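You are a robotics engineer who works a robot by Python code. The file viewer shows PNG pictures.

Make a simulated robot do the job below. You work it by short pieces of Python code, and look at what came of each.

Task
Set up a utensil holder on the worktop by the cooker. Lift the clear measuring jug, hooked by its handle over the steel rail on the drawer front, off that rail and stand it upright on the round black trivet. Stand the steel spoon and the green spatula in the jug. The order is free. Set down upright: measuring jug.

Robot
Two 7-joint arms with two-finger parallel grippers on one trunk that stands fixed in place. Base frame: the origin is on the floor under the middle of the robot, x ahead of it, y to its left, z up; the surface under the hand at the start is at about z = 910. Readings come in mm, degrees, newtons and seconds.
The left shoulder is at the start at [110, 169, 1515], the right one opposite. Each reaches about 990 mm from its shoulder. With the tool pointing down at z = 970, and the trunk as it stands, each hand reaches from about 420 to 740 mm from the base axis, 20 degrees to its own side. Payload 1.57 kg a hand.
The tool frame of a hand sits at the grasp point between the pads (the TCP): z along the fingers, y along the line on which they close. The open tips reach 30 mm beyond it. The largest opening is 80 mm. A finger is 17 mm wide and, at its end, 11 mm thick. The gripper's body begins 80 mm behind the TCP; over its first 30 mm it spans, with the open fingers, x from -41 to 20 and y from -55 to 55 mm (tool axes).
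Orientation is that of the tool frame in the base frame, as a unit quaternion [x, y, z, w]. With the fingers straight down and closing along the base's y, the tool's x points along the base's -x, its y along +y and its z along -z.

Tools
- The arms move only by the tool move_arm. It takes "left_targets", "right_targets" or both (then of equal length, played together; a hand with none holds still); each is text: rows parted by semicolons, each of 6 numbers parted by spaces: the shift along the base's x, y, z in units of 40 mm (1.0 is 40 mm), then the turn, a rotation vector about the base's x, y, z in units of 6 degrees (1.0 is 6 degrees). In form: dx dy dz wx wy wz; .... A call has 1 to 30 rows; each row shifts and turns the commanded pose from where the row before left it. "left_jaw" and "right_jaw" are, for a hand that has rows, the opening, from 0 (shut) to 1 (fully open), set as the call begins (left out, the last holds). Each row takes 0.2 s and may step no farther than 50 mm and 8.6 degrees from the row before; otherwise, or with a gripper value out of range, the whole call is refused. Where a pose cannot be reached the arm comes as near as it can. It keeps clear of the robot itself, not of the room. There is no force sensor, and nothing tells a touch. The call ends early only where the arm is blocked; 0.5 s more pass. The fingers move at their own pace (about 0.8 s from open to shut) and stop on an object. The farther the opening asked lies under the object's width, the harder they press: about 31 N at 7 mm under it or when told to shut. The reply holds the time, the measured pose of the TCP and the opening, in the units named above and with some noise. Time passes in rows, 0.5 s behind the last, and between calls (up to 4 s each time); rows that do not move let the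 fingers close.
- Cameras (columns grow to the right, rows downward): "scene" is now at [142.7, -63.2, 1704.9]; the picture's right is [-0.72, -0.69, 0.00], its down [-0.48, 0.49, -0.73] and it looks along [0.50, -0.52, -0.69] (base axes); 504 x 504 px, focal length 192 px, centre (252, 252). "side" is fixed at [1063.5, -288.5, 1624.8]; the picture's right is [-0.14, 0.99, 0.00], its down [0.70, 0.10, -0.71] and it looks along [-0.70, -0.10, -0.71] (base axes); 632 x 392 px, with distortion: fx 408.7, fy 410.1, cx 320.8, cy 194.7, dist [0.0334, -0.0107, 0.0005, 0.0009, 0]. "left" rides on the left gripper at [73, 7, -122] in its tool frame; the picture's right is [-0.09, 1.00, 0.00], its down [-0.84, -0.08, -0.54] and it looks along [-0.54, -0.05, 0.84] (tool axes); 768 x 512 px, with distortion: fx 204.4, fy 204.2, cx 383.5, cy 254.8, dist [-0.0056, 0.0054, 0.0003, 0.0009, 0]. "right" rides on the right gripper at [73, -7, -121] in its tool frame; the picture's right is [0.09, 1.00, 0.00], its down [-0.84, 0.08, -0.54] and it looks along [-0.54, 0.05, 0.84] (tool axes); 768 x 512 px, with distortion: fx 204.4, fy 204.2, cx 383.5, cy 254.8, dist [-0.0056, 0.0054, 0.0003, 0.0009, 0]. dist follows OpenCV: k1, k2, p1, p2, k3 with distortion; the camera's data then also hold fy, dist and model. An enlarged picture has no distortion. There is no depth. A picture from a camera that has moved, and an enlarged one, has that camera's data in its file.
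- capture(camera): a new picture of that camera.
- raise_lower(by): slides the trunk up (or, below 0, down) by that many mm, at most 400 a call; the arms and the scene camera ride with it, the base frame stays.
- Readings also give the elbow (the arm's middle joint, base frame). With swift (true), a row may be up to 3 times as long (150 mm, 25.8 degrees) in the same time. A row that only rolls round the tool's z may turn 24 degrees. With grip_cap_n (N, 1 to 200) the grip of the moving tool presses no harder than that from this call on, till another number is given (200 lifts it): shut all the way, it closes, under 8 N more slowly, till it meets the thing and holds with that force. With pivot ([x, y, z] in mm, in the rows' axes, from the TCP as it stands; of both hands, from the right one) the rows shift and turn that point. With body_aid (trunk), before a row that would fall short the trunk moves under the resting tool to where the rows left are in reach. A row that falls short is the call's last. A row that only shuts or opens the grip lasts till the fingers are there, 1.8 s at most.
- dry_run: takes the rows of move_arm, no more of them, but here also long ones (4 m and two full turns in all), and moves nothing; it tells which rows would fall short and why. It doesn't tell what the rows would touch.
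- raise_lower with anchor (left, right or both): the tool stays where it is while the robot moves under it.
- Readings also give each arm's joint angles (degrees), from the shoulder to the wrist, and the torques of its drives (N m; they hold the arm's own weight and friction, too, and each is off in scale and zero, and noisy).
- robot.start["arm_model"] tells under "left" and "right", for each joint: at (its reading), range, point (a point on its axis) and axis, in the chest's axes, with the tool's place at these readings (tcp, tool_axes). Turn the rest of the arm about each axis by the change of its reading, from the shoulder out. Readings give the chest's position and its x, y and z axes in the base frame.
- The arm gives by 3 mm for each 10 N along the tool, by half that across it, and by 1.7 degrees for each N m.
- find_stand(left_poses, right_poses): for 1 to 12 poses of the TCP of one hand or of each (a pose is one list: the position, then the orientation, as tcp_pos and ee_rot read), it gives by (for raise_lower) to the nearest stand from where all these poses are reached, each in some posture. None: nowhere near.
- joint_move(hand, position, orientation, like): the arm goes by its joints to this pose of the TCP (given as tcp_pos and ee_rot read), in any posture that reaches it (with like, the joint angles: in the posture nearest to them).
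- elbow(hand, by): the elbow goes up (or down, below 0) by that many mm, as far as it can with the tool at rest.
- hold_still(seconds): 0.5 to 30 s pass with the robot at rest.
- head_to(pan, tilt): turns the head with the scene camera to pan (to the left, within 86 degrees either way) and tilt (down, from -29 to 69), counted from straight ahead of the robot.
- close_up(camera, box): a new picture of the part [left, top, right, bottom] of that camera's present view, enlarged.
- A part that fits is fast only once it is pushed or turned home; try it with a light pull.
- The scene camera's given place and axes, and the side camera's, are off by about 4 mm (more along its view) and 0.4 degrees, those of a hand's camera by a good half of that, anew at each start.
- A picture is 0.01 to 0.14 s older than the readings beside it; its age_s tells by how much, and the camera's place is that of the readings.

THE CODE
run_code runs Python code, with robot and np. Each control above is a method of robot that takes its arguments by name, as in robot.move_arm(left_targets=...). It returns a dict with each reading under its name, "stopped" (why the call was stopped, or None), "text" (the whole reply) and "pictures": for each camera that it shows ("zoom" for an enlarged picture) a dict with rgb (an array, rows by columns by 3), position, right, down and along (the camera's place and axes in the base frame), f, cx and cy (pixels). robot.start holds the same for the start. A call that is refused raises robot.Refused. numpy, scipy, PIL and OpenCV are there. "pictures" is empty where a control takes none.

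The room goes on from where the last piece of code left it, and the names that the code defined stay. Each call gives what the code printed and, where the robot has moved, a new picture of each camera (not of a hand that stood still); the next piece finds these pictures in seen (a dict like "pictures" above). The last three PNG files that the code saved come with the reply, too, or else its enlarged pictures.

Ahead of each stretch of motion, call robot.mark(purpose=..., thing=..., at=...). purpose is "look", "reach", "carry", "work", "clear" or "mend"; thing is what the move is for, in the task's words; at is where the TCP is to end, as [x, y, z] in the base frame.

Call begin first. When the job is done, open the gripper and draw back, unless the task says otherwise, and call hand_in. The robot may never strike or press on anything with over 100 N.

Request:
begin()

```text
The code runs in /workdir/runs/start0.
time_s: 0.0
left_tcp_pos: [587.7, -90.8, 1257.1]
left_ee_rot: [0.001, 1.0, 0.0, -0.001]
left_opening: 80.2
left_joint angles: [19.7, 37.1, -29.7, 4.8, 20.9, -39.6, 48.4]
left_joint torques: [0.48, 8.63, 2.35, 4.16, 0.14, 0.01, -0.03]
left_elbow: [454.6, 55.5, 1473.3]
right_tcp_pos: [291.4, -714.5, 1127.6]
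right_ee_rot: [0.0, 1.0, 0.001, -0.001]
right_opening: 80.0
right_joint angles: [30.8, 33.3, 27.5, 0.4, -8.1, -32.5, -86.4]
right_joint torques: [-1.09, 12.49, -0.94, 5.74, -0.04, 0.04, -0.11]
right_elbow: [276.7, -519.0, 1401.9]
trunk travel left (down, up): [-829.0, 61.0]
chest position: [3.1, -2.9, 1428.5]
chest axes: [[1.0, -0.0004, -0.0027], [0.0004, 1.0, 0.0017], [0.0027, -0.0017, 1.0]]
head pan, tilt: [-46.0, 43.2]
at 0 s; pictures: scene, right, left, side
```

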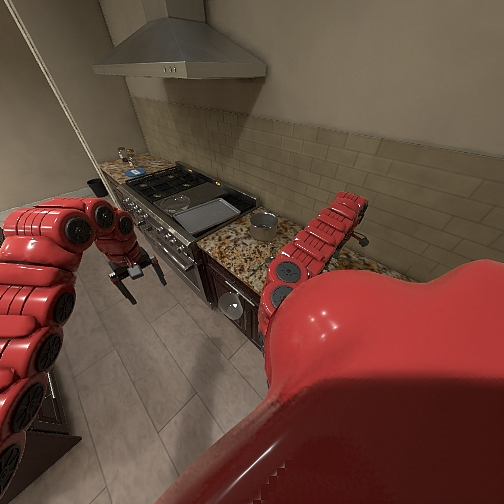

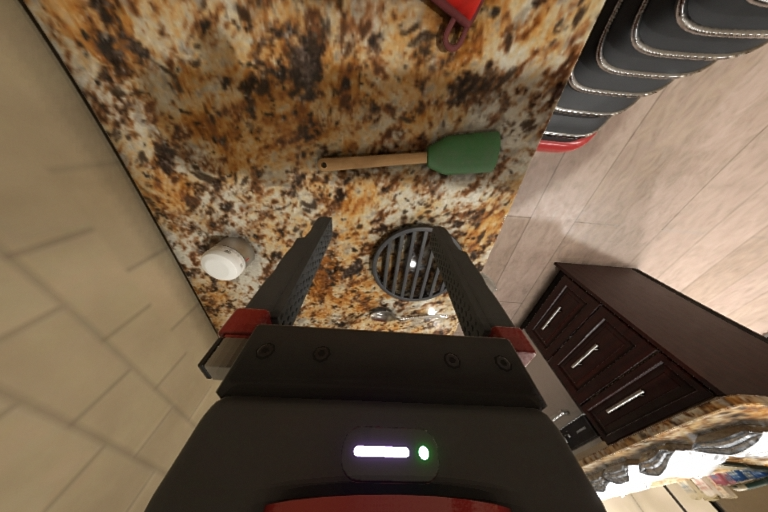

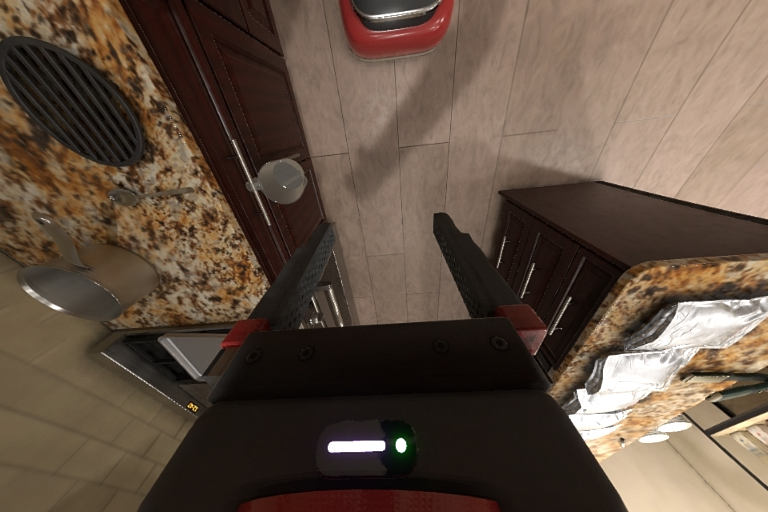

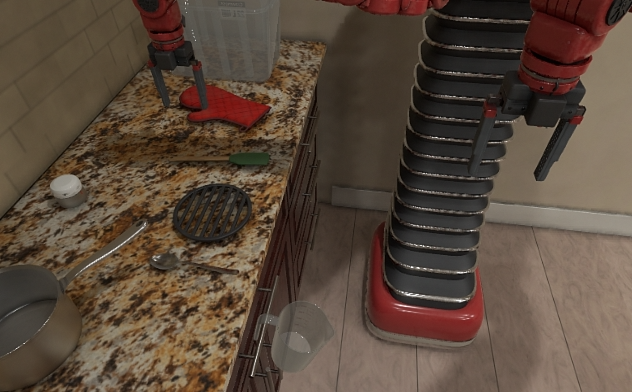

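```python
import numpy as np, json
from PIL import Image
S=robot.start
print(S.keys())
for k,p in S['pictures'].items():
    print(k,{a:(b if a!='rgb' else b.shape) for a,b in p.items()})
print(S['arm_model'])
z1=robot.close_up(camera='side',box=[220,270,360,392])
z2=robot.close_up(camera='left',box=[210,120,330,240])
z3=robot.close_up(camera='scene',box=[195,265,275,345])
for i,z in enumerate([z1,z2,z3]):
    p=z['pictures']['zoom']; print({a:(b if a!='rgb' else b.shape) for a,b in p.items()})
    Image.fromarray(p['rgb']).save(f'z{i}.png')
```

```text
dict_keys(['stopped', 'text', 'time_s', 'left_tcp_pos', 'left_ee_rot', 'left_opening', 'left_joint angles', 'left_joint torques', 'left_elbow', 'right_tcp_pos', 'right_ee_rot', 'right_opening', 'right_joint angles', 'right_joint torques', 'right_elbow', 'trunk travel left (down, up)', 'chest position', 'chest axes', 'head pan, tilt', 'pictures', 'arm_model'])
scene {'position': array([ 142.7,  -63.2, 1704.9]), 'right': array([-7.193e-01, -6.947e-01,  7.000e-04]), 'down': array([-0.4772,  0.4934, -0.7272]), 'along': array([ 0.5048, -0.5235, -0.6864]), 'f': 191.8, 'cx': 252.0, 'cy': 252.0, 'age_s': 0.035, 'rgb': (504, 504, 3)}
right {'position': array([ 220.4, -722.9, 1250.9]), 'right': array([-9.180e-02,  9.958e-01,  7.000e-04]), 'down': array([0.837 , 0.0767, 0.5418]), 'along': array([ 0.5394,  0.0503, -0.8405]), 'f': 204.4, 'cx': 383.5, 'cy': 254.8, 'fy': 204.2, 'dist': array([-0.0056,  0.0054,  0.0003,  0.0009,  0.    ]), 'model': 'radial', 'age_s': 0.043, 'rgb': (512, 768, 3)}
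left {'position': array([ 515.9,  -84.2, 1378.6]), 'right': array([ 9.410e-02,  9.955e-01, -6.000e-04]), 'down': array([ 0.8381, -0.0788,  0.5398]), 'along': array([ 0.5373, -0.0513, -0.8418]), 'f': 204.4, 'cx': 383.5, 'cy': 254.8, 'fy': 204.2, 'dist': array([-0.0056,  0.0054,  0.0003,  0.0009,  0.    ]), 'model': 'radial', 'age_s': 0.024, 'rgb': (512, 768, 3)}
side {'position': array([1063.5, -288.5, 1624.8]), 'right': array([-0.1365,  0.9906,  0.    ]), 'down': array([ 0.7013,  0.0966, -0.7063]), 'along': array([-0.6997, -0.0964, -0.7079]), 'f': 408.7, 'cx': 320.8, 'cy': 194.7, 'fy': 410.1, 'dist': array([ 0.0334, -0.0107,  0.0005,  0.0009,  0.    ]), 'model': 'radial', 'age_s': 0.048, 'rgb': (392, 632, 3)}
{'left': {'at': [19.67, 37.1, -29.74, 4.81, 20.86, -39.55, 48.35], 'range': [[-141.0, 141.0], [-24.0, 37.0], [-36.0, 36.0], [-17.0, 37.0], [-164.0, 164.0], [-39.0, 39.0], [-172.0, 172.0]], 'point': [[105.9, 172.0, 85.6], [191.2, 202.1, -60.9], [295.1, 209.0, -21.6], [452.4, 57.3, 47.9], [485.8, 19.5, 75.8], [579.6, -86.0, 47.3], [579.9, -86.2, -12.7]], 'axis': [[-0.0027, 0.0017, 1.0], [1.0099, -2.8249, 0.0075], [-0.6887, -0.2413, 1.8621], [-2.3363, -2.9956, -1.2522], [-0.5805, 0.655, -0.4838], [-2.2435, -1.9916, -0.0044], [-0.0042, 0.0026, 1.0]], 'slides': [False, False, False, False, False, False, False], 'tcp': [580.5, -86.6, -167.7], 'tool_axes': [[-1.0, 0.0009, -0.0042], [0.0009, 1.0, -0.0026], [0.0042, -0.0026, -1.0]]}, 'right': {'at': [30.75, 33.32, 27.48, 0.43, -8.11, -32.46, -86.36], 'range': [[-141.0, 141.0], [-24.0, 37.0], [-36.0, 36.0], [-17.0, 37.0], [-164.0, 164.0], [-39.0, 39.0], [-172.0, 172.0]], 'point': [[105.9, -166.8, 86.1], [179.0, -210.2, -69.5], [257.3, -287.8, -50.4], [272.3, -516.1, -24.6], [275.9, -573.1, -17.0], [284.9, -710.1, -82.7], [285.2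, -710.2, -142.7]], 'axis': [[0.0027, -0.0017, -1.0], [-1.5339, -2.5782, 0.0003], [0.3023, -0.1801, -1.9688], [-3.945, -0.3247, -0.5761], [0.0623, -0.9895, 0.1308], [-2.9939, -0.1903, -0.0125], [0.0043, -0.0021, -1.0]], 'slides': [False, False, False, False, False, False, False], 'tcp': [285.8, -710.6, -297.7], 'tool_axes': [[-1.0, 0.0, -0.0043], [0.0, 1.0, -0.0021], [0.0043, -0.0021, -1.0]]}}
{'position': array([1063.5, -288.5, 1624.8]), 'right': array([-0.1365,  0.9906,  0.    ]), 'down': array([ 0.7013,  0.0966, -0.7063]), 'along': array([-0.6997, -0.0964, -0.7079]), 'f': 1323.4, 'cx': 415.3, 'cy': -242.4, 'age_s': 0.048, 'rgb': (389, 632, 3)}
{'position': array([ 515.9,  -84.2, 1378.6]), 'right': array([ 9.410e-02,  9.955e-01, -6.000e-04]), 'down': array([ 0.8381, -0.0788,  0.5398]), 'along': array([ 0.5373, -0.0513, -0.8418]), 'f': 868.5, 'cx': 867.5, 'cy': 574.9, 'age_s': 0.024, 'rgb': (512, 768, 3)}
{'position': array([ 142.7,  -63.2, 1704.9]), 'right': array([-7.193e-01, -6.947e-01,  7.000e-04]), 'down': array([-0.4772,  0.4934, -0.7272]), 'along': array([ 0.5048, -0.5235, -0.6864]), 'f': 1208.6, 'cx': 359.1, 'cy': -81.9, 'age_s': 0.035, 'rgb': (504, 504, 3)}
at 0 s; pictures: z0.png, z1.png, z2.png
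```

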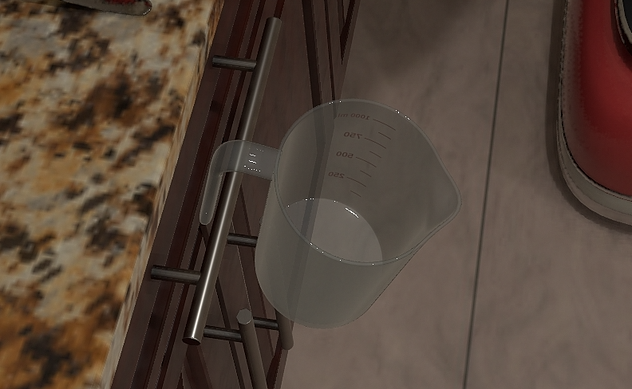

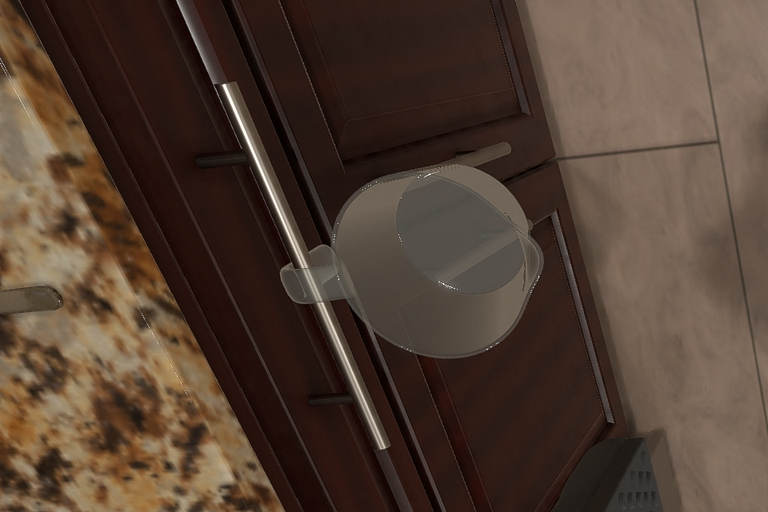

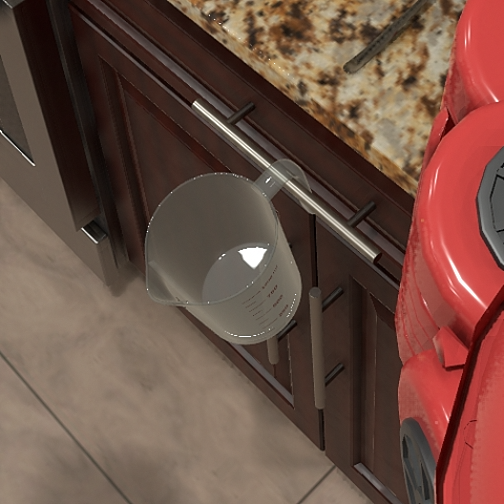

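```python
import cv2
from scipy.spatial.transform import Rotation as Rot
from scipy.optimize import least_squares
def ray(p,u,v):
    if 'dist' in p:
        K=np.array([[p['f'],0,p['cx']],[0,p.get('fy',p['f']),p['cy']],[0,0,1]])
        x,y=cv2.undistortPoints(np.array([[[u,v]]],float),K,np.array(p['dist']))[0,0]
    else:
        x,y=(u-p['cx'])/p['f'],(v-p['cy'])/p['f']
    d=p['right']*x+p['down']*y+p['along']
    return np.array(p['position']),d/np.linalg.norm(d)
def proj(p,X):
    X=np.atleast_2d(np.array(X,float))-p['position']
    c=np.stack([X@p['right'],X@p['down'],X@p['along']],1)
    if 'dist' in p:
        K=np.array([[p['f'],0,p['cx']],[0,p.get('fy',p['f']),p['cy']],[0,0,1]])
        return cv2.projectPoints(c,np.zeros(3),np.zeros(3),K,np.array(p['dist']))[0][:,0]
    return np.stack([c[:,0]/c[:,2]*p['f']+p['cx'],c[:,1]/c[:,2]*p['f']+p['cy']],1)
def tri(*obs):
    A=np.zeros((3,3));b=np.zeros(3);rs=[]
    for p,u,v in obs:
        o,d=ray(p,u,v);M=np.eye(3)-np.outer(d,d);A+=M;b+=M@o;rs.append((o,M))
    X=np.linalg.solve(A,b)
    return X.round(1),[round(float(np.linalg.norm(M@(X-o))),1) for o,M in rs]
def onz(p,u,v,z):
    o,d=ray(p,u,v);return (o+d*(z-o[2])/d[2]).round(1)
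Z1,Z2,Z3=[z['pictures']['zoom'] for z in (z1,z2,z3)]
print('rail near end',tri((Z1,274,18),(Z2,228,83),(Z3,378,258)))
print('rail far end',tri((Z1,192,339),(Z2,382,449),(Z3,195,103)))
print('post near base',tri((Z1,213,61),(Z2,197,161),(Z3,373,205)))
print('post far base',tri((Z1,152,272),(Z2,310,401),(Z3,252,106)))
print('spout',tri((Z1,461,203),(Z2,543,258),(Z3,148,294)))
print('handle root',tri((Z1,276,163),(Z2,341,270),(Z3,264,189)))
def zoom(cam,box,name=None):
    p=robot.close_up(camera=cam,box=box)['pictures']['zoom']
    if name: Image.fromarray(p['rgb']).save(name)
    return p
Za=zoom('side',[245,295,345,380],'a.png')
Zb=zoom('left',[235,150,315,215],'b.png')
Zc=zoom('side',[130,140,300,290],'c.png')
```

```text
rail near end (array([ 514.8, -472.7,  777.7]), [1.5, 2.5, 2.5])
rail far end (array([ 755.8, -473.4,  777.9]), [1.4, 2.6, 1.8])
post near base (array([ 555.2, -510.7,  776.3]), [3.1, 4.0, 1.7])
post far base (array([ 715.6, -511.4,  774.9]), [2.2, 3.6, 1.9])
spout (array([ 635.8, -317.2,  765.6]), [2.5, 3.9, 3.1])
handle root (array([ 630.6, -447.8,  782.3]), [4.7, 7.0, 6.0])
at 0 s; pictures: a.png, b.png, c.png
```

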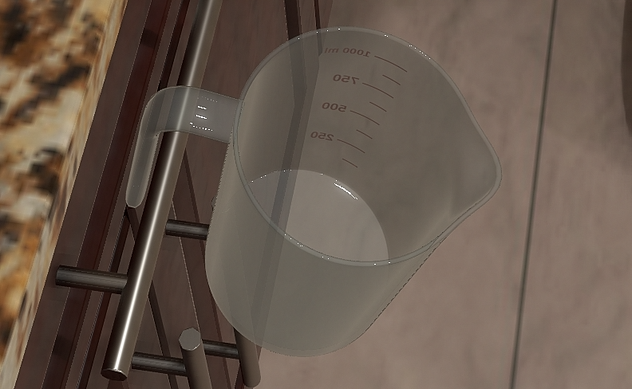

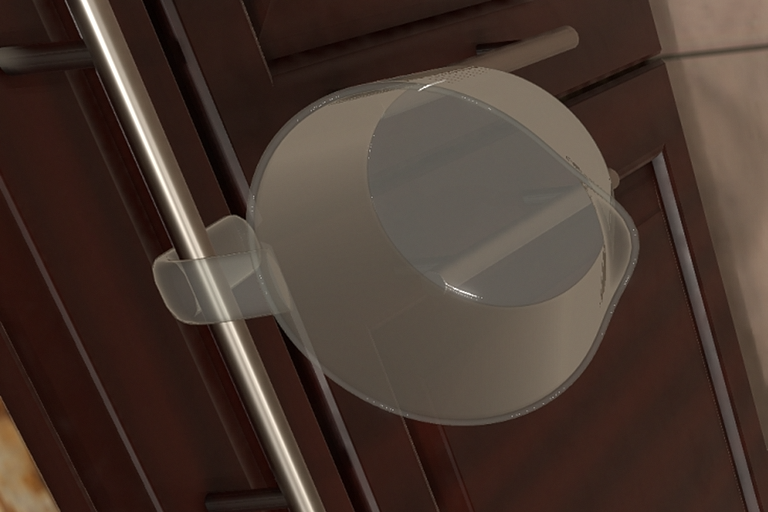

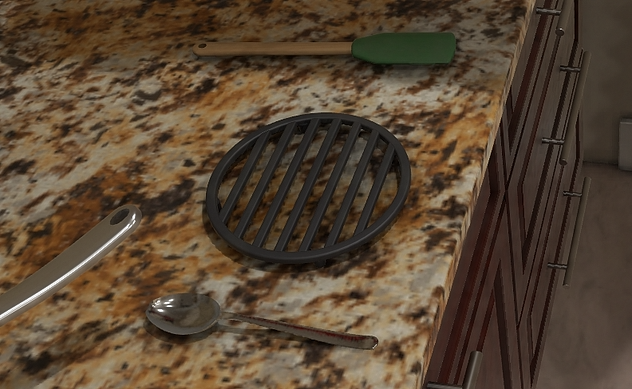

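```python
def up(p,name,s=2):
    im=Image.fromarray(p['rgb']); im=im.resize((im.width*s,im.height*s),Image.LANCZOS); im.save(name)
Zs=zoom('scene',[212,285,252,325])
up(Zs,'a.png'); up(Za,'b.png')
Zr=zoom('right',[300,110,530,340],'c.png')
print({a:b for a,b in Zs.items() if a!='rgb'})
```

```text
{'position': array([ 142.7,  -63.2, 1704.9]), 'right': array([-7.193e-01, -6.947e-01,  7.000e-04]), 'down': array([-0.4772,  0.4934, -0.7272]), 'along': array([ 0.5048, -0.5235, -0.6864]), 'f': 2417.2, 'cx': 504.0, 'cy': -415.8, 'age_s': 0.035}
at 0 s; pictures: a.png, b.png, c.png
```

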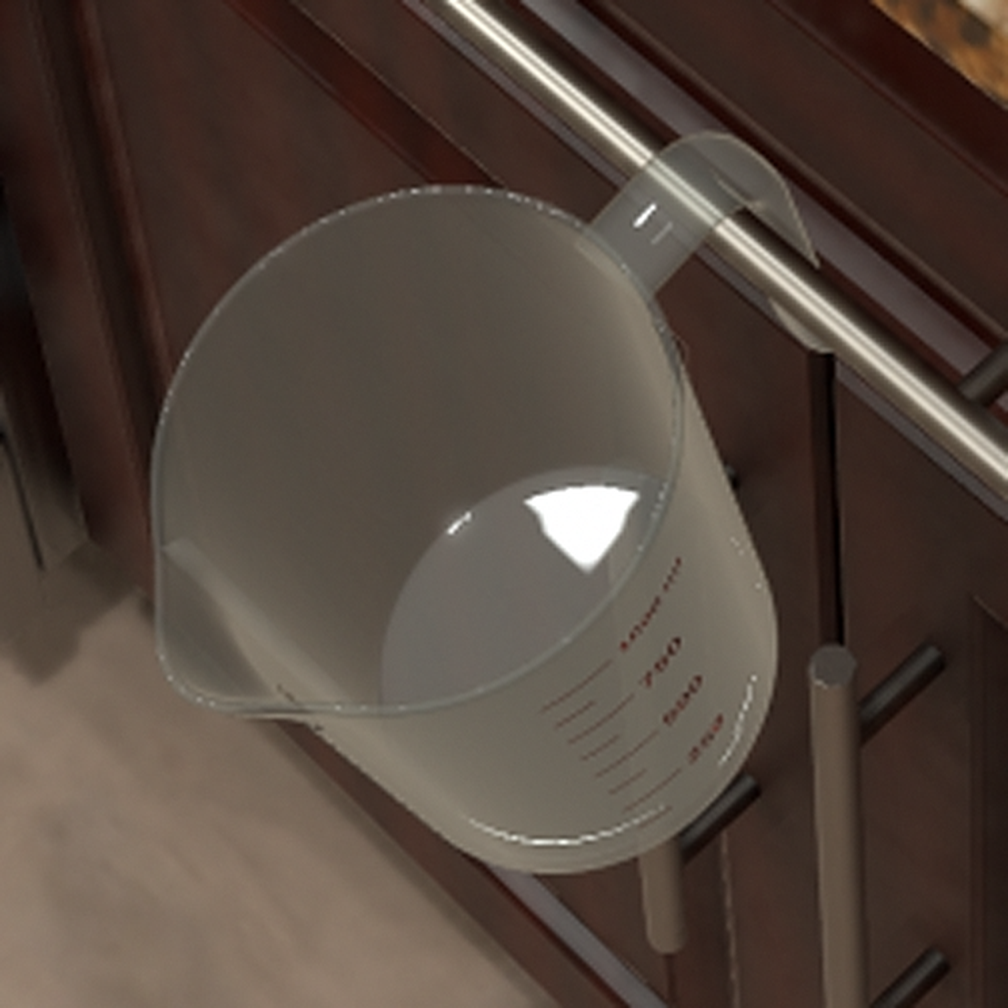

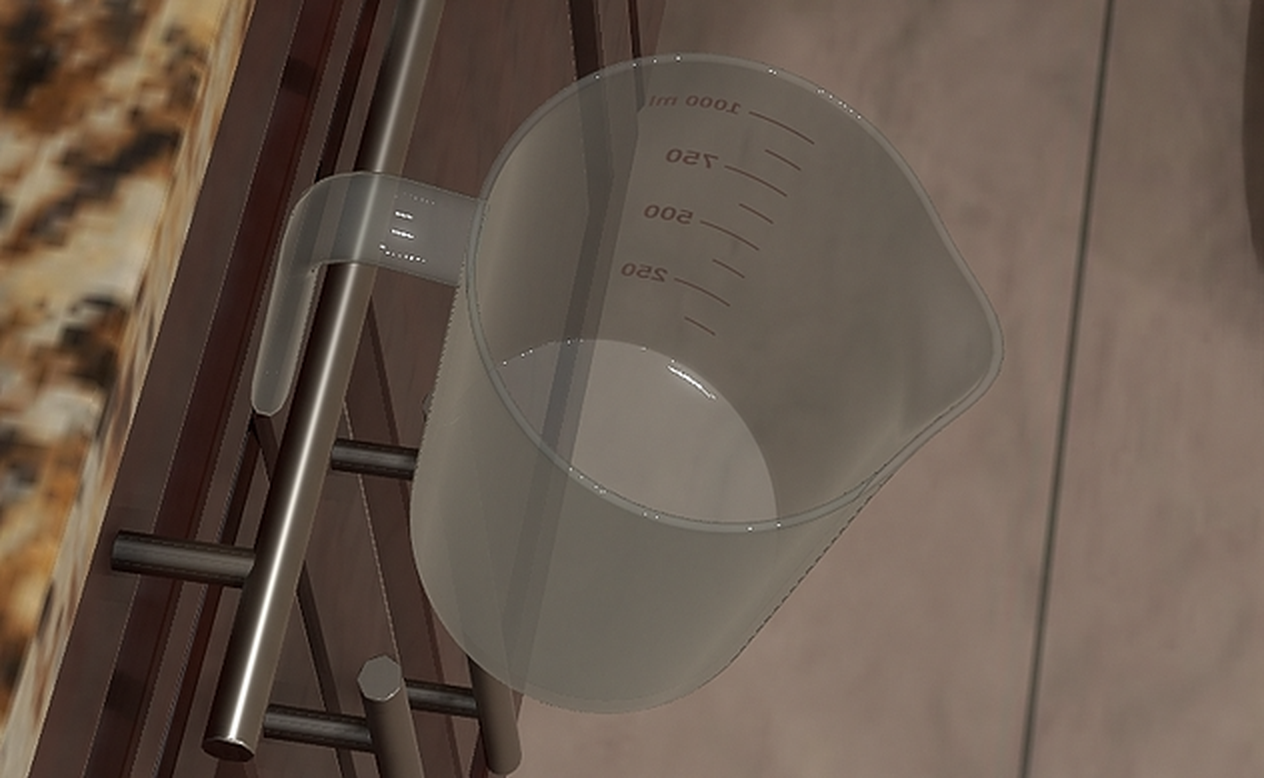

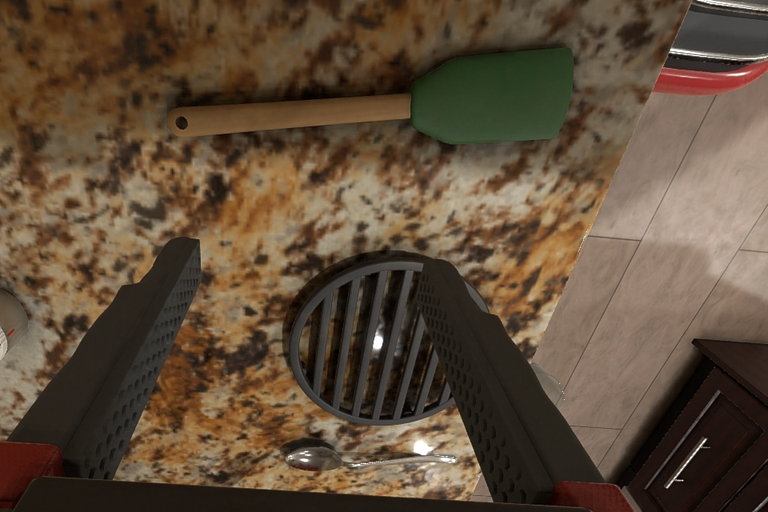

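```python
def circ_res(c,n,R,obs):
    out=[]
    for p,pts in obs:
        for u,v in pts:
            o,d=ray(p,u,v); X=o+d*((c-o)@n)/(d@n); out.append(np.linalg.norm(X-c)-R)
    return out
h=lambda L:[((u-.5)/2,(v-.5)/2) for u,v in L]
rim=[(Za,h([(467,275),(478,345),(510,415),(570,475),(650,520),(750,532),(820,518),(483,190),(530,118),(600,73),(690,53),(780,70),(860,116)])),
     (Zs,h([(153,480),(175,385),(240,277),(340,208),(440,186),(520,195),(590,228),(650,300),(683,400),(672,500),(625,595),(540,668),(440,709)])),
     (Zb,[(247,210),(252,185),(275,137),(320,99),(375,83),(420,83),(330,382),(390,414),(460,425),(530,412),(580,375)])]
def nvec(a,b): 
    n=np.array([a,b,1.]);return n/np.linalg.norm(n)
r=least_squares(lambda x:circ_res(x[:3],nvec(x[3],x[4]),x[5],rim),[635,-390,775,0,.1,60])
print(r.x.round(3),np.round(r.fun,1))
n=nvec(*r.x[3:5]); print(n,np.degrees(np.arccos(n[2])))
bot=[(Za,h([(503,363),(580,339),(650,350),(720,392),(765,455),(776,505)])),
     (Zs,h([(383,680),(400,600),(450,530),(520,482),(590,466),(650,478)])),
     (Zb,[(367,175),(378,125),(415,90),(385,240),(445,288),(510,306),(570,287),(603,240)])]
r2=least_squares(lambda x:circ_res(x[:3],n,x[3],bot),[635,-400,650,50]); print(r2.x.round(1),np.round(r2.fun,1))
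ax=r.x[:3]-r2.x[:3]; print(ax,np.linalg.norm(ax),np.degrees(np.arctan2(ax[1],ax[2])))
print('hook tip',tri((Za,133,207),(Zs,410,175),(Zb,238,217)))
print('spat hole',tri((Zc,203,45),(Zr,181,123)))
print('spat neck',tri((Zc,352,48),(Zr,411,106)))
print('spat corner1',tri((Zc,455,34),(Zr,571,48)))
print('spat corner2',tri((Zc,450,63),(Zr,557,138)))
print('spoon end',tri((Zc,378,343),(Zr,456,460),(Z2,62,297)))
print('spoon tip',tri((Zc,146,311),(Zr,285,459)))
Zl=zoom('left',[0,20,220,240],'a.png')
Zd=zoom('side',[140,235,250,295],'b.png')
Ze=zoom('scene',[235,205,295,280],'c.png')
```

```text
[ 6.33867e+02 -3.87501e+02  7.77414e+02 -0.00000e+00  3.03000e-01
  6.00040e+01] [-1.4 -0.6  0.6  0.6  1.4  1.5  2.2 -2.5 -3.1 -3.5 -2.1 -1.   0.6  0.7
  1.   2.7  2.6  1.7  1.2  0.9 -0.4 -0.2 -0.5 -0.8 -2.7 -3.3  1.9  2.1
  3.1  3.7  3.5  3.3 -0.9 -2.1 -3.6 -3.5 -3.2]
[-1.46870332e-04  2.90054178e-01  9.57010215e-01] 16.861201849915183
[ 633.3 -421.6  644.1   47.3] [-3.5 -3.3 -2.5 -0.1  2.1  2.4  0.5  1.5  1.5  1.9  2.   1.   1.4  2.5
  2.4  1.  -3.2 -3.2 -2.8 -1.6]
[  0.51965843  34.14394574 133.29873383] 137.60316681143934 14.367190283368764
hook tip (array([ 632. , -509.8,  678.2]), [5.9, 4.6, 9.4])
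spat hole (array([ 279.9, -803.9,  918.4]), [4.3, 4.3])
spat neck (array([ 256.6, -651.2,  911.1]), [2.1, 2.1])
spat corner1 (array([ 213.5, -552.6,  904.9]), [2.4, 2.4])
spat corner2 (array([ 267.3, -544.5,  911.9]), [2.0, 2.0])
spoon end (array([ 603.1, -526. ,  908.4]), [2.5, 4.5, 2.9])
spoon tip (array([ 607.1, -716. ,  920.7]), [2.9, 2.9])
at 0 s; pictures: a.png, b.png, c.png
```

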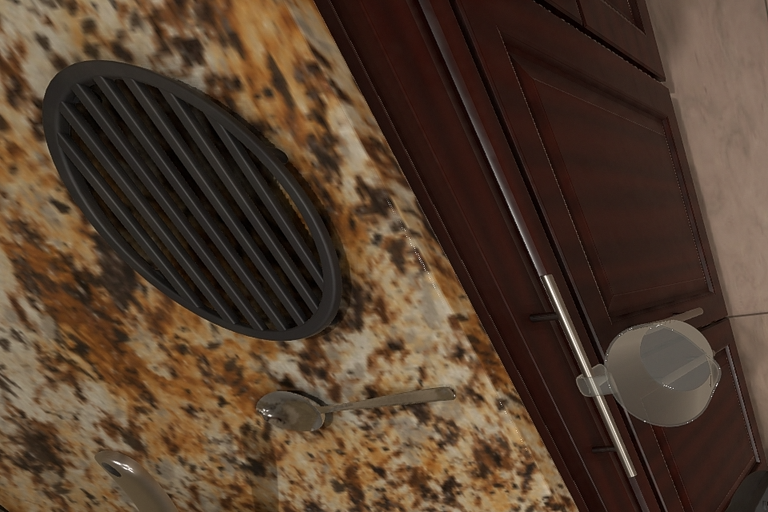

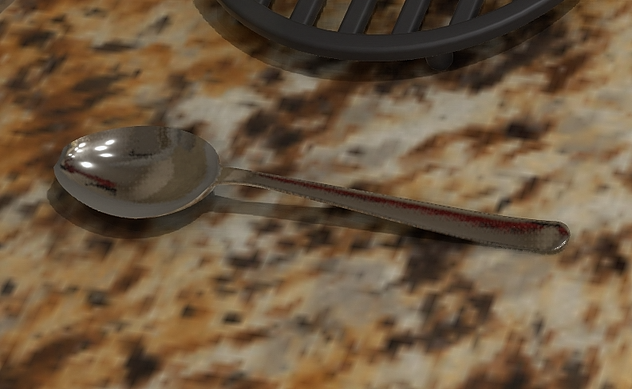

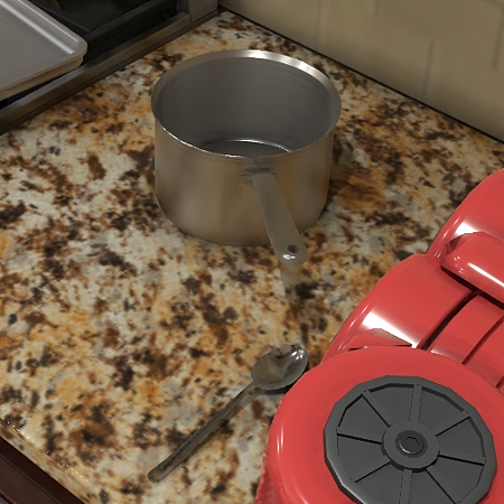

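```python
def ortho(p,x0,x1,y0,y1,z,s=1.0):
    xs=np.arange(x0,x1,1/s);ys=np.arange(y0,y1,1/s)
    X,Y=np.meshgrid(xs,ys,indexing='ij')
    P=np.stack([X.ravel(),Y.ravel(),np.full(X.size,z)],1)
    uv=proj(p,P).reshape(X.shape+(2,)).astype(np.float32)
    return cv2.remap(p['rgb'],uv[...,0],uv[...,1],cv2.INTER_LINEAR)
Wside=zoom('side',[0,120,310,392]); Wleft=zoom('left',[0,0,280,320]); Wright=zoom('right',[130,0,600,340]); Wscene=zoom('scene',[195,205,305,300])
box=(150,950,-1100,-470)
os_=[ortho(p,*box,910) for p in (Wside,Wleft,Wright,Wscene)]
Image.fromarray(np.hstack(os_[:2])).save('a.png');Image.fromarray(np.hstack(os_[2:])).save('b.png')
```

```text
at 0 s; pictures: a.png, b.png
```

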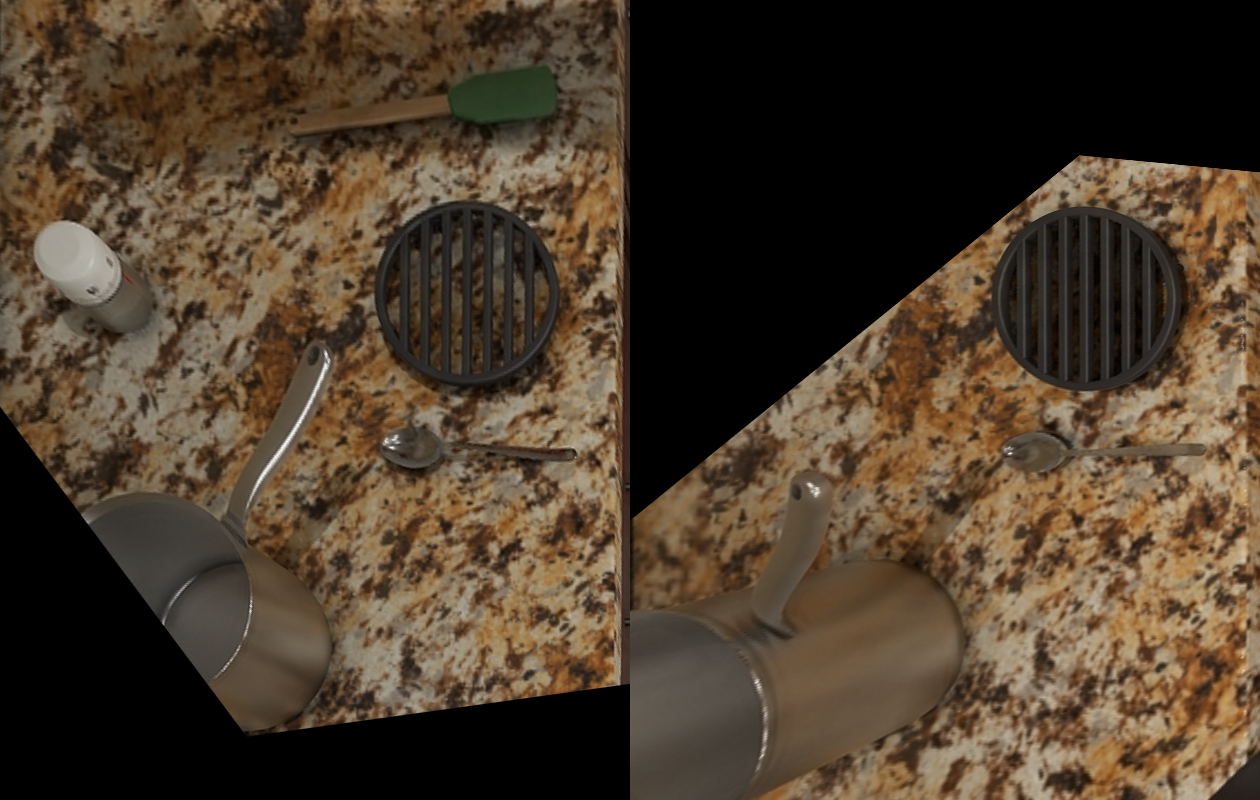

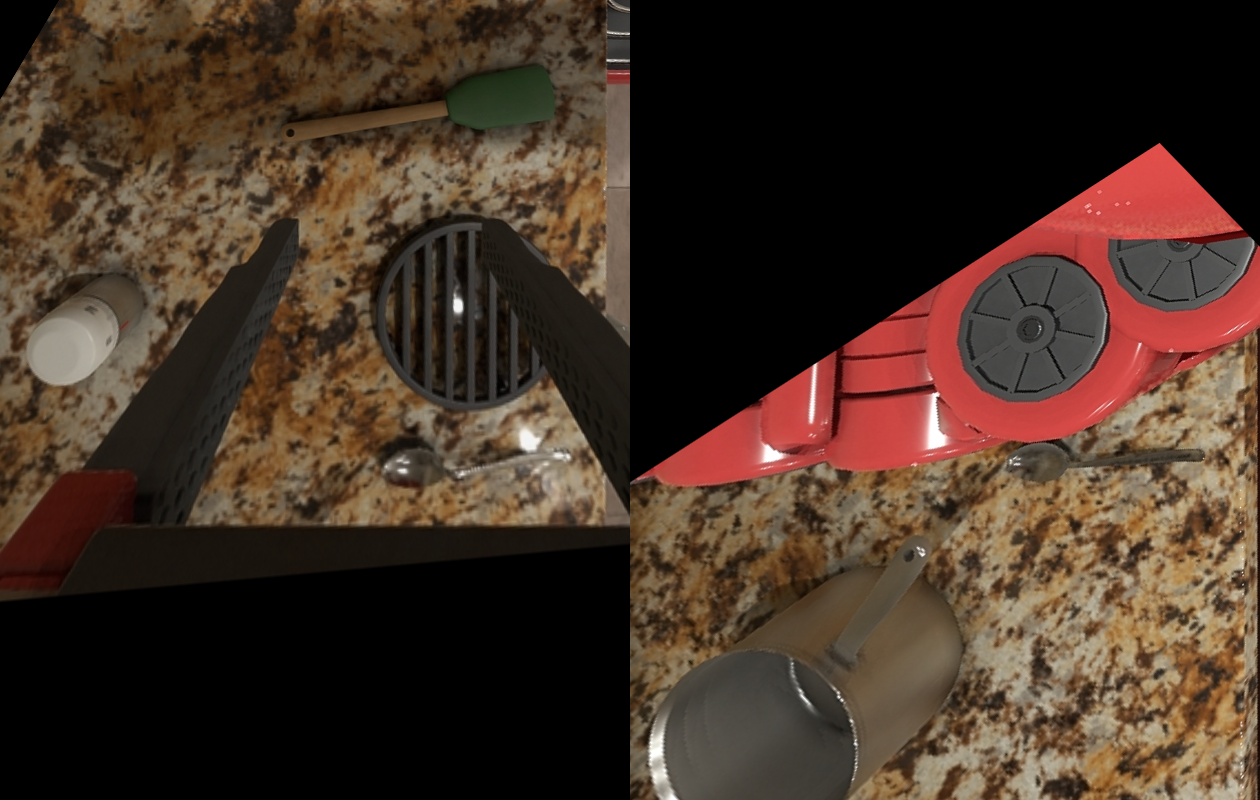

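```python
def gray(a): 
    g=cv2.cvtColor(a,cv2.COLOR_RGB2GRAY).astype(np.float32); return cv2.GaussianBlur(g,(0,0),1.2)
def matches(pa,pb,box,z=910,step=35,hw=18,sr=14,thr=.85,maxd=12):
    A,B=gray(ortho(pa,*box,z)),gray(ortho(pb,*box,z));out=[]
    for i in range(hw+sr,A.shape[0]-hw-sr,step):
        for j in range(hw+sr,A.shape[1]-hw-sr,step):
            t=A[i-hw:i+hw+1,j-hw:j+hw+1]; w=B[i-hw-sr:i+hw+sr+1,j-hw-sr:j+hw+sr+1]
            if t.min()<2 or w.min()<2 or t.std()<10: continue
            m=cv2.matchTemplate(w,t,cv2.TM_CCOEFF_NORMED);_,mx,_,(a,b)=cv2.minMaxLoc(m)
            if mx<thr or min(a,b)==0 or max(a,b)==2*sr: continue
            da=(m[b,a-1]-m[b,a+1])/(2*(m[b,a-1]-2*mx+m[b,a+1]));db=(m[b-1,a]-m[b+1,a])/(2*(m[b-1,a]-2*mx+m[b+1,a]))
            Pa=np.array([box[0]+i,box[2]+j,z]);Pb=Pa+[b+db-sr,a+da-sr,0]
            if np.linalg.norm(Pa-Pb)>maxd: continue
            out.append((proj(pa,Pa)[0],proj(pb,Pb)[0],Pa,Pb))
    return out
W={'side':Wside,'left':Wleft,'right':Wright,'scene':Wscene}
import itertools
M=[]
for a,b in itertools.combinations(W,2):
    m=matches(W[a],W[b],box); 
    m=[q for q in m if np.hypot(q[2][0]-450,q[2][1]+635)>115 and q[2][1]<-520]
    if m: print(a,b,len(m),np.mean([q[3]-q[2] for q in m],0).round(1),np.std([q[3]-q[2] for q in m],0).round(1))
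    M+=[(a,ray(W[a],*q[0]),b,ray(W[b],*q[1])) for q in m]
pts3=[[('side',Z1,274,18),('left',Z2,228,83),('scene',Z3,378,258)],[('side',Z1,192,339),('left',Z2,382,449),('scene',Z3,195,103)],
[('side',Z1,213,61),('left',Z2,197,161),('scene',Z3,373,205)],[('side',Z1,152,272),('left',Z2,310,401),('scene',Z3,252,106)],
[('side',Zc,203,45),('right',Zr,181,123)],[('side',Za,190,338),('scene',Z3,271,337)][:1]]
pts3=[[(c,ray(p,u,v)) for c,p,u,v in q] for q in pts3 if len(q)>1]
names=list(W)
def adj(x,c,r):
    k=names.index(c);return r[0]+x[6*k:6*k+3],Rot.from_rotvec(np.radians(x[6*k+3:6*k+6])).apply(r[1])
def res(x):
    out=[];z=x[24]
    Rs={c:Rot.from_rotvec(np.radians(x[6*k+3:6*k+6])).as_matrix() for k,c in enumerate(names)};Ts={c:x[6*k:6*k+3] for k,c in enumerate(names)}
    f=lambda c,r:(r[0]+Ts[c],Rs[c]@r[1])
    for a,ra,b,rb in M:
        o,d=f(a,ra);P=o+d*(z-o[2])/d[2];o,d=f(b,rb);Q=o+d*(z-o[2])/d[2];out+=list((P-Q)[:2]/1.0)
    for q in pts3:
        rs=[f(c,r) for c,r in q];Ms=[np.eye(3)-np.outer(d,d) for o,d in rs]
        X=np.linalg.solve(sum(Ms),sum(m@o for m,(o,d) in zip(Ms,rs)))
        for m,(o,d) in zip(Ms,rs): out+=list(m@(X-o)/1.2)
    for k,c in enumerate(names):
        s=1 if c in('side','scene') else .6
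        out+=list(x[6*k:6*k+3]/(3*s))+list(x[6*k+3:6*k+6]/(.28*s))
    out.append((z-910)/4)
    return np.array(out)
x0=np.zeros(25);x0[24]=910
ba=least_squares(res,x0,loss='soft_l1',f_scale=1.5)
print(ba.x[:24].reshape(4,6).round(2),ba.x[24],np.median(np.abs(ba.fun[:2*len(M)])))
COR={c:(ba.x[6*k:6*k+3],Rot.from_rotvec(np.radians(ba.x[6*k+3:6*k+6]))) for k,c in enumerate(names)}
def fix(p,c):
    q=dict(p);t,R=COR[c];q['position']=p['position']+t
    for k in('right','down','along'):q[k]=R.apply(p[k])
    return q
cZa,cZs,cZb,cZc,cZr,cZl,cZd,cZe,cZ1,cZ2,cZ3=fix(Za,'side'),fix(Zs,'scene'),fix(Zb,'left'),fix(Zc,'side'),fix(Zr,'right'),fix(Zl,'left'),fix(Zd,'side'),fix(Ze,'scene'),fix(Z1,'side'),fix(Z2,'left'),fix(Z3,'scene')
rimc=[(c,q[1]) for c,q in zip((cZa,cZs,cZb),rim)];botc=[(c,q[1]) for c,q in zip((cZa,cZs,cZb),bot)]
r=least_squares(lambda x:circ_res(x[:3],nvec(x[3],x[4]),x[5],rimc),[635,-390,775,0,.1,60])
print(r.x.round(3),np.round(r.fun,1))
n=nvec(*r.x[3:5]); print(n,np.degrees(np.arccos(n[2])))
r2=least_squares(lambda x:circ_res(x[:3],n,x[3],botc),[635,-400,650,50]); print(r2.x.round(1),np.round(r2.fun,1))
ax=r.x[:3]-r2.x[:3]; print(ax,np.linalg.norm(ax),np.degrees(np.arctan2(ax[1],ax[2])))
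print('rail near end',tri((cZ1,274,18),(cZ2,228,83),(cZ3,378,258)))
print('rail far end',tri((cZ1,192,339),(cZ2,382,449),(cZ3,195,103)))
print('post near base',tri((cZ1,213,61),(cZ2,197,161),(cZ3,373,205)))
print('spout',tri((cZ1,461,203),(cZ2,543,258),(cZ3,148,294)))
```

```text
side left 74 [-5.8  2.1  0. ] [1.5 1.4 0. ]
side right 93 [-2.9 -9.4  0. ] [1.5 1.  0. ]
side scene 56 [-0.4 -0.2  0. ] [0.7 0.7 0. ]
left right 20 [ 3.7 -9.7  0. ] [0.9 1.1 0. ]
left scene 91 [ 6.2 -2.8  0. ] [0.8 1.2 0. ]
right scene 5 [0.6 7.7 0. ] [0.2 0.5 0. ]
[[-2.31 -2.74 -2.14  0.03  0.23  0.25]
 [ 2.13  0.16  1.68 -0.15 -0.03 -0.07]
 [-0.27  1.06 -1.69  0.2   0.03  0.22]
 [-2.   -0.85  2.39 -0.01  0.09 -0.07]] 909.7284583279004 0.08752819983993732
[ 6.31919e+02 -3.89692e+02  7.80086e+02 -1.00000e-02  2.79000e-01
  5.98610e+01] [-0.5 -0.3  0.3 -0.2  0.2 -0.1  0.3 -0.8 -0.8 -0.9  0.2  0.5  0.9 -0.9
 -1.3 -0.   0.1 -0.2 -0.1  0.2 -0.4  0.6  0.9  1.2 -0.2 -0.7 -0.1 -0.3
 -0.2 -0.1 -0.3 -0.3  1.3  1.1  0.2  0.4  0.3]
[-0.00960317  0.26905557  0.96307678] 15.618267862674601
[ 631.4 -423.7  645.8   47.5] [-0.6 -0.4 -0.3  0.6  1.4  0.8 -1.4 -1.  -1.1 -0.3  0.4 -0.   0.3 -0.3
 -1.6  2.2  0.   0.7  0.6  0.2]
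[  0.5573033   34.03768977 134.27202117] 138.52021723060716 14.22471922687955
rail near end (array([ 513.2, -475.8,  778.9]), [0.9, 1.8, 1.0])
rail far end (array([ 753.8, -475.3,  781. ]), [0.3, 1.1, 0.9])
post near base (array([ 553.6, -513.6,  777.8]), [1.0, 1.6, 0.8])
spout (array([ 634. , -319.5,  768.4]), [0.1, 1.0, 1.0])
at 0 s; pictures: none, as the robot has not moved
```

```python
def onx(p,u,v,x):
    o,d=ray(p,u,v);return (o+d*(x-o[0])/d[0]).round(1)
def ony(p,u,v,y):
    o,d=ray(p,u,v);return (o+d*(y-o[1])/d[1]).round(1)
Ha=fix(zoom('side',[245,305,285,355]),'side');up(Ha,'a.png')
Hs=fix(zoom('scene',[228,281,256,309]),'scene');up(Hs,'b.png')
Hl=fix(zoom('left',[222,165,272,203]),'left');up(Hl,'c.png',1)
```

```text
at 0 s; pictures: a.png, b.png, c.png
```

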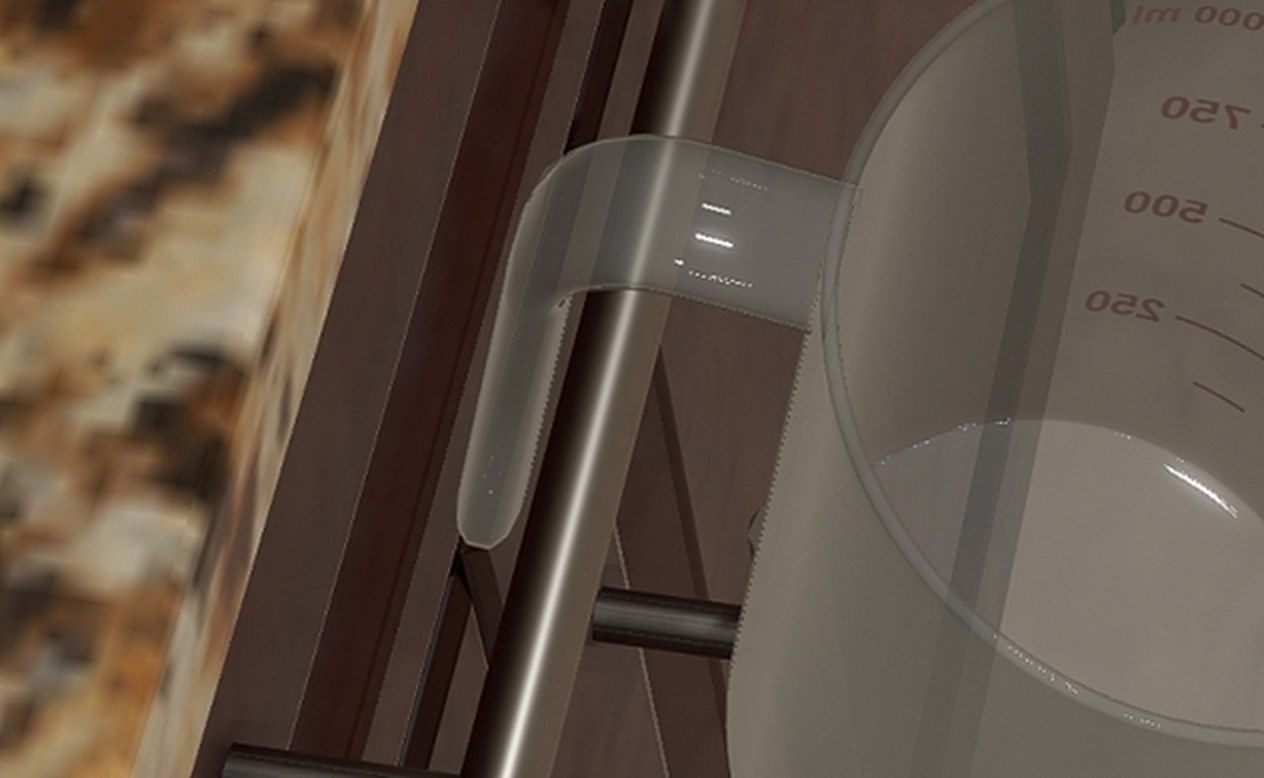

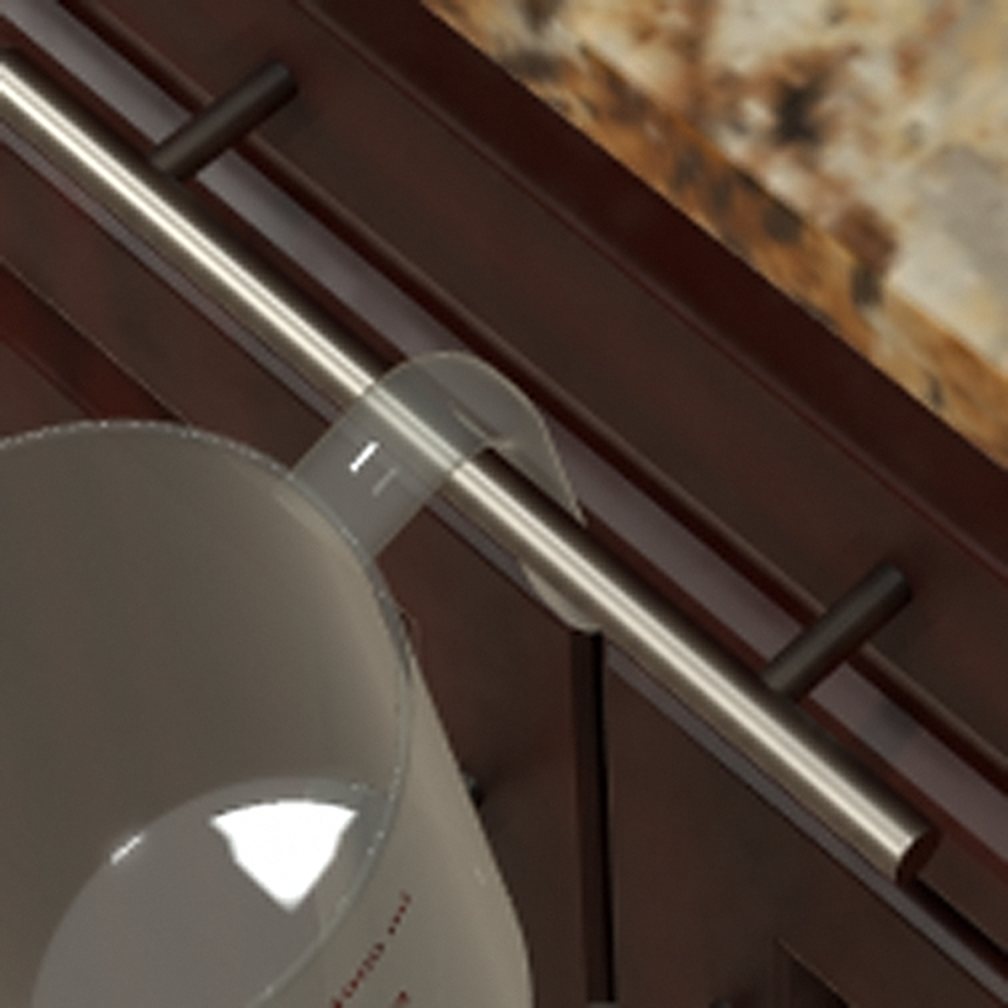

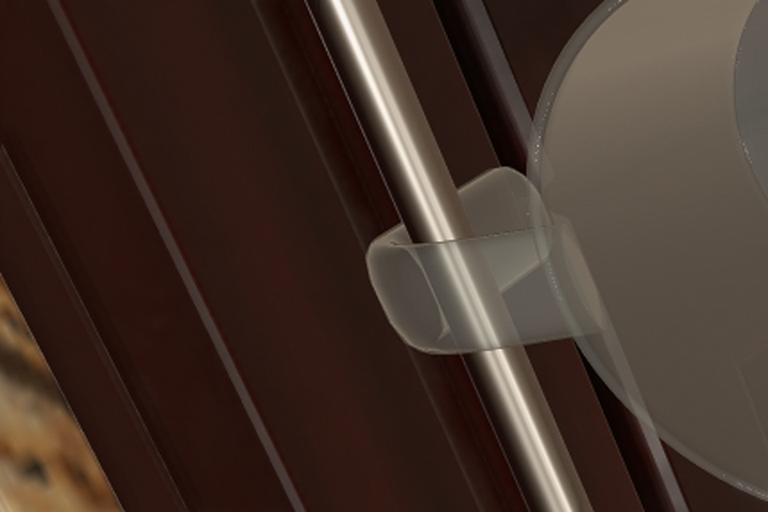

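```python
print('side -x edge',[onx(Ha,u/2,v/2,622).tolist() for u,v in[(845,182),(700,143),(640,134),(570,152),(530,198),(505,280)]])
print('side +x edge',[onx(Ha,u/2,v/2,643).tolist() for u,v in[(808,328),(700,300),(610,288),(568,298),(545,400),(515,525),(488,547),(462,535)]])
print('scene +x edge',[onx(Hs,u/2,v/2,643).tolist() for u,v in[(295,465),(380,378),(450,352),(520,390),(585,522)]])
print('scene -x edge',[onx(Hs,u/2,v/2,622).tolist() for u,v in[(375,560),(480,450),(597,630)]])
print('tip -x',tri((Hs,597/2,630/2),(Hl,505,168)))
print('tip +x',tri((Ha,482/2,547/2),(Hl,546,255)))
print('left -x',[onx(Hl,u,v,622).tolist() for u,v in[(555,226),(410,243),(370,250),(505,168)]])
# counter edges (lines along x): intersect planes from two cameras
def line_x(*obs):
    A=[];b=[]
    for p,u,v in obs:
        o,d=ray(p,u,v);nn=np.array([d[2],-d[1]]);nn/=np.linalg.norm(nn);A.append(nn);b.append(nn@o[1:])
    s=np.linalg.lstsq(np.array(A),np.array(b),rcond=None)[0];return s.round(1),(np.array(A)@s-b).round(1)
print('lower edge',line_x((Ha,415/2,0),(Ha,190/2,778/2),(Hs,420/2,0),(Hs,1008/2,468/2),(Hl,0,275),(Hl,120,512)))
print('upper edge',onz(Ha,355/2,0,910),onz(Ha,135/2,778/2,910),onz(Hs,520/2,0,910),onz(Hs,1008/2,380/2,910))
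print('rail',line_x((Ha,705/2,0),(Ha,515/2,778/2),(Hs,0,78/2),(Hs,910/2,850/2),(Hl,343,0),(Hl,562,512)))
print('rail edges',ony(Hl,307,0,-475.5),ony(Hl,375,0,-475.5))
print('post base',tri((Hs,287/2,78/2),(Ha,228/2,765/2)))
print('door bar top',tri((cZs,832/2,663/2),(cZb,573,38)),tri((cZa,190,338),(cZb,612,180)))
# trivet
tv=[(cZc,[(206,205),(222,163),(270,125),(330,113),(385,128),(411,170),(400,205),(360,243),(300,261),(245,253),(215,230)]),(cZl,[(43,110),(60,70),(100,60),(180,83),(270,145),(330,230),(340,290),(290,339),(220,326),(130,268),(65,185)]),(cZr,[(291,355),(305,300),(345,268),(400,258),(305,390),(345,415),(400,420)])]
r3=least_squares(lambda x:circ_res(x[:3],np.array([0,0,1.]),x[3],tv),[450,-635,925,90]);print(r3.x.round(1),np.round(r3.fun,1))
print('spat hole',tri((cZc,203,45),(cZr,181,123)))
print('spat neck',tri((cZc,352,48),(cZr,411,106)))
print('spat corner1',tri((cZc,455,34),(cZr,571,48)))
print('spat corner2',tri((cZc,450,63),(cZr,557,138)))
print('spoon end',tri((cZd,569,238),(cZl,455,394),(cZe,151,478)))
print('spoon neck',tri((cZd,222,176),(cZl,326,409),(cZe,255,384)))
print('spoon tip',tri((cZd,54,168),(cZl,256,408),(cZe,304,348)))
print('pan handle hole',tri((cZc,119,216),(cZl,108,466),(cZe,292,250)))
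```

```text
side -x edge [[622.0, -447.9, 786.6], [622.0, -468.3, 792.3], [622.0, -477.0, 792.6], [622.0, -487.9, 784.8], [622.0, -495.4, 769.7], [622.0, -502.0, 743.8]]
side +x edge [[643.0, -448.8, 783.7], [643.0, -463.8, 787.6], [643.0, -476.7, 787.6], [643.0, -483.2, 783.0], [643.0, -489.9, 751.1], [643.0, -498.9, 709.6], [643.0, -504.0, 701.1], [643.0, -507.7, 703.9]]
scene +x edge [[643.0, -453.0, 786.0], [643.0, -474.0, 790.9], [643.0, -490.7, 781.8], [643.0, -507.1, 753.2], [643.0, -521.9, 694.3]]
scene -x edge [[622.0, -452.4, 779.1], [622.0, -478.3, 785.4], [622.0, -504.7, 698.7]]
tip -x (array([ 621.5, -504.5,  700.6]), [0.7, 0.7])
tip +x (array([ 642.4, -505.2,  699.1]), [0.2, 0.2])
left -x [[622.0, -450.3, 780.4], [622.0, -480.8, 783.0], [622.0, -487.7, 786.3], [622.0, -505.7, 699.8]]
lower edge (array([-489.6,  883.5]), array([-0. ,  0.4, -0.2, -0.5,  0.4, -0.1]))
upper edge [ 671.3 -489.8  910. ] [ 769.9 -488.2  910. ] [ 615.6 -487.5  910. ] [ 507.2 -488.3  910. ]
rail (array([-474.9,  780.6]), array([-0.5,  0.9, -0.2, -0.6,  0.4,  0.1]))
rail edges [ 573.5 -475.5  789.9] [ 576.9 -475.5  768.7]
post base (array([ 712.4, -513.4,  778.1]), [0.5, 0.5])
door bar top (array([ 578.2, -419.2,  642.7]), [46.1, 46.1]) (array([ 643. , -462.6,  501.6]), [36.9, 36.9])
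[ 451.1 -630.9  923.8   90.5] [-0.  -2.7 -0.8 -0.5 -0.3 -0.7 -2.2 -0.6  0.1  0.3  0.2  1.2  0.3 -1.4
 -1.3  3.8  4.1  0.5 -0.6  2.2  5.4  3.  -2.3  0.   0.3 -1.8 -1.2 -2.8
 -2.2]
spat hole (array([ 280.2, -803.6,  922. ]), [0.6, 0.6])
spat neck (array([ 256.5, -652.7,  916.5]), [0.6, 0.6])
spat corner1 (array([ 213.6, -555.7,  911.1]), [0.5, 0.5])
spat corner2 (array([ 266.4, -547.5,  917.2]), [0.0, 0.0])
spoon end (array([ 602. , -527.6,  911.3]), [1.1, 1.1, 1.6])
spoon neck (array([ 602.3, -653.6,  922.3]), [1.2, 2.6, 1.8])
spoon tip (array([ 600.2, -720.1,  918.3]), [2.9, 4.4, 2.5])
pan handle hole (array([ 606.6, -697.4, 1043.1]), [0.9, 1.5, 1.5])
at 0 s; pictures: none, as the robot has not moved
```

```python
g1=zoom('side',[450,40,610,190],'a.png'); g2=zoom('scene',[95,235,185,315],'b.png'); g3=zoom('scene',[325,185,395,260],'c.png')
def Rax(ax,deg):
    ax=np.array(ax,float);return Rot.from_rotvec(ax/np.linalg.norm(ax)*np.radians(deg))
Rdown=Rot.from_quat([0,1,0,0]); R90=Rax([0,0,1],90)*Rdown
print(R90.as_matrix().round(2))
Cj=np.array([631.9,-389.7,780.]); Rj=Rax([1,0,0],-15)
draft=5
Rg_local=Rax([0,1,0],-draft)*R90; print(Rg_local.as_matrix().round(3))
pg_local=np.array([-57.5,0,-18])
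Pg=Cj+Rj.apply(pg_local); Rg=Rj*Rg_local
Ct=np.array([451,-631,926+140]); Pp=Ct+pg_local; Rp=Rg_local
pose=lambda P,R:list(map(float,np.r_[P,R.as_quat()]))
Rsp=Rax([1,0,0],-35)*R90
poses=[pose(Pg,Rg),pose(Pg+[0,30,150],Rg),pose(Pp,Rp),pose(Pp+[0,0,80],Rp),pose([602,-560,938],Rsp),pose([451,-600,1130],Rax([1,0,0],35)*R90),pose([270,-740,942],R90),pose([451,-660,1280],Rax([1,0,0],-70)*R90)]
print(Pg,Pp)
print(robot.find_stand(right_poses=poses)['text'])
for p in poses: print(robot.find_stand(right_poses=[p])['text'])
```

```text
[[-0. -1.  0.]
 [-1.  0.  0.]
 [-0.  0. -1.]]
[[-0.    -0.996  0.087]
 [-1.     0.     0.   ]
 [-0.    -0.087 -0.996]]
[ 574.4        -394.35874281  762.61333513] [ 393.5 -631.  1048. ]
by: None
by: -200.0
by: 0.0
by: 0.0
by: 0.0
by: -200.0
by: None
by: -200.0
by: 0.0
at 0 s; pictures: scene, side, a.png, b.png, c.png
```

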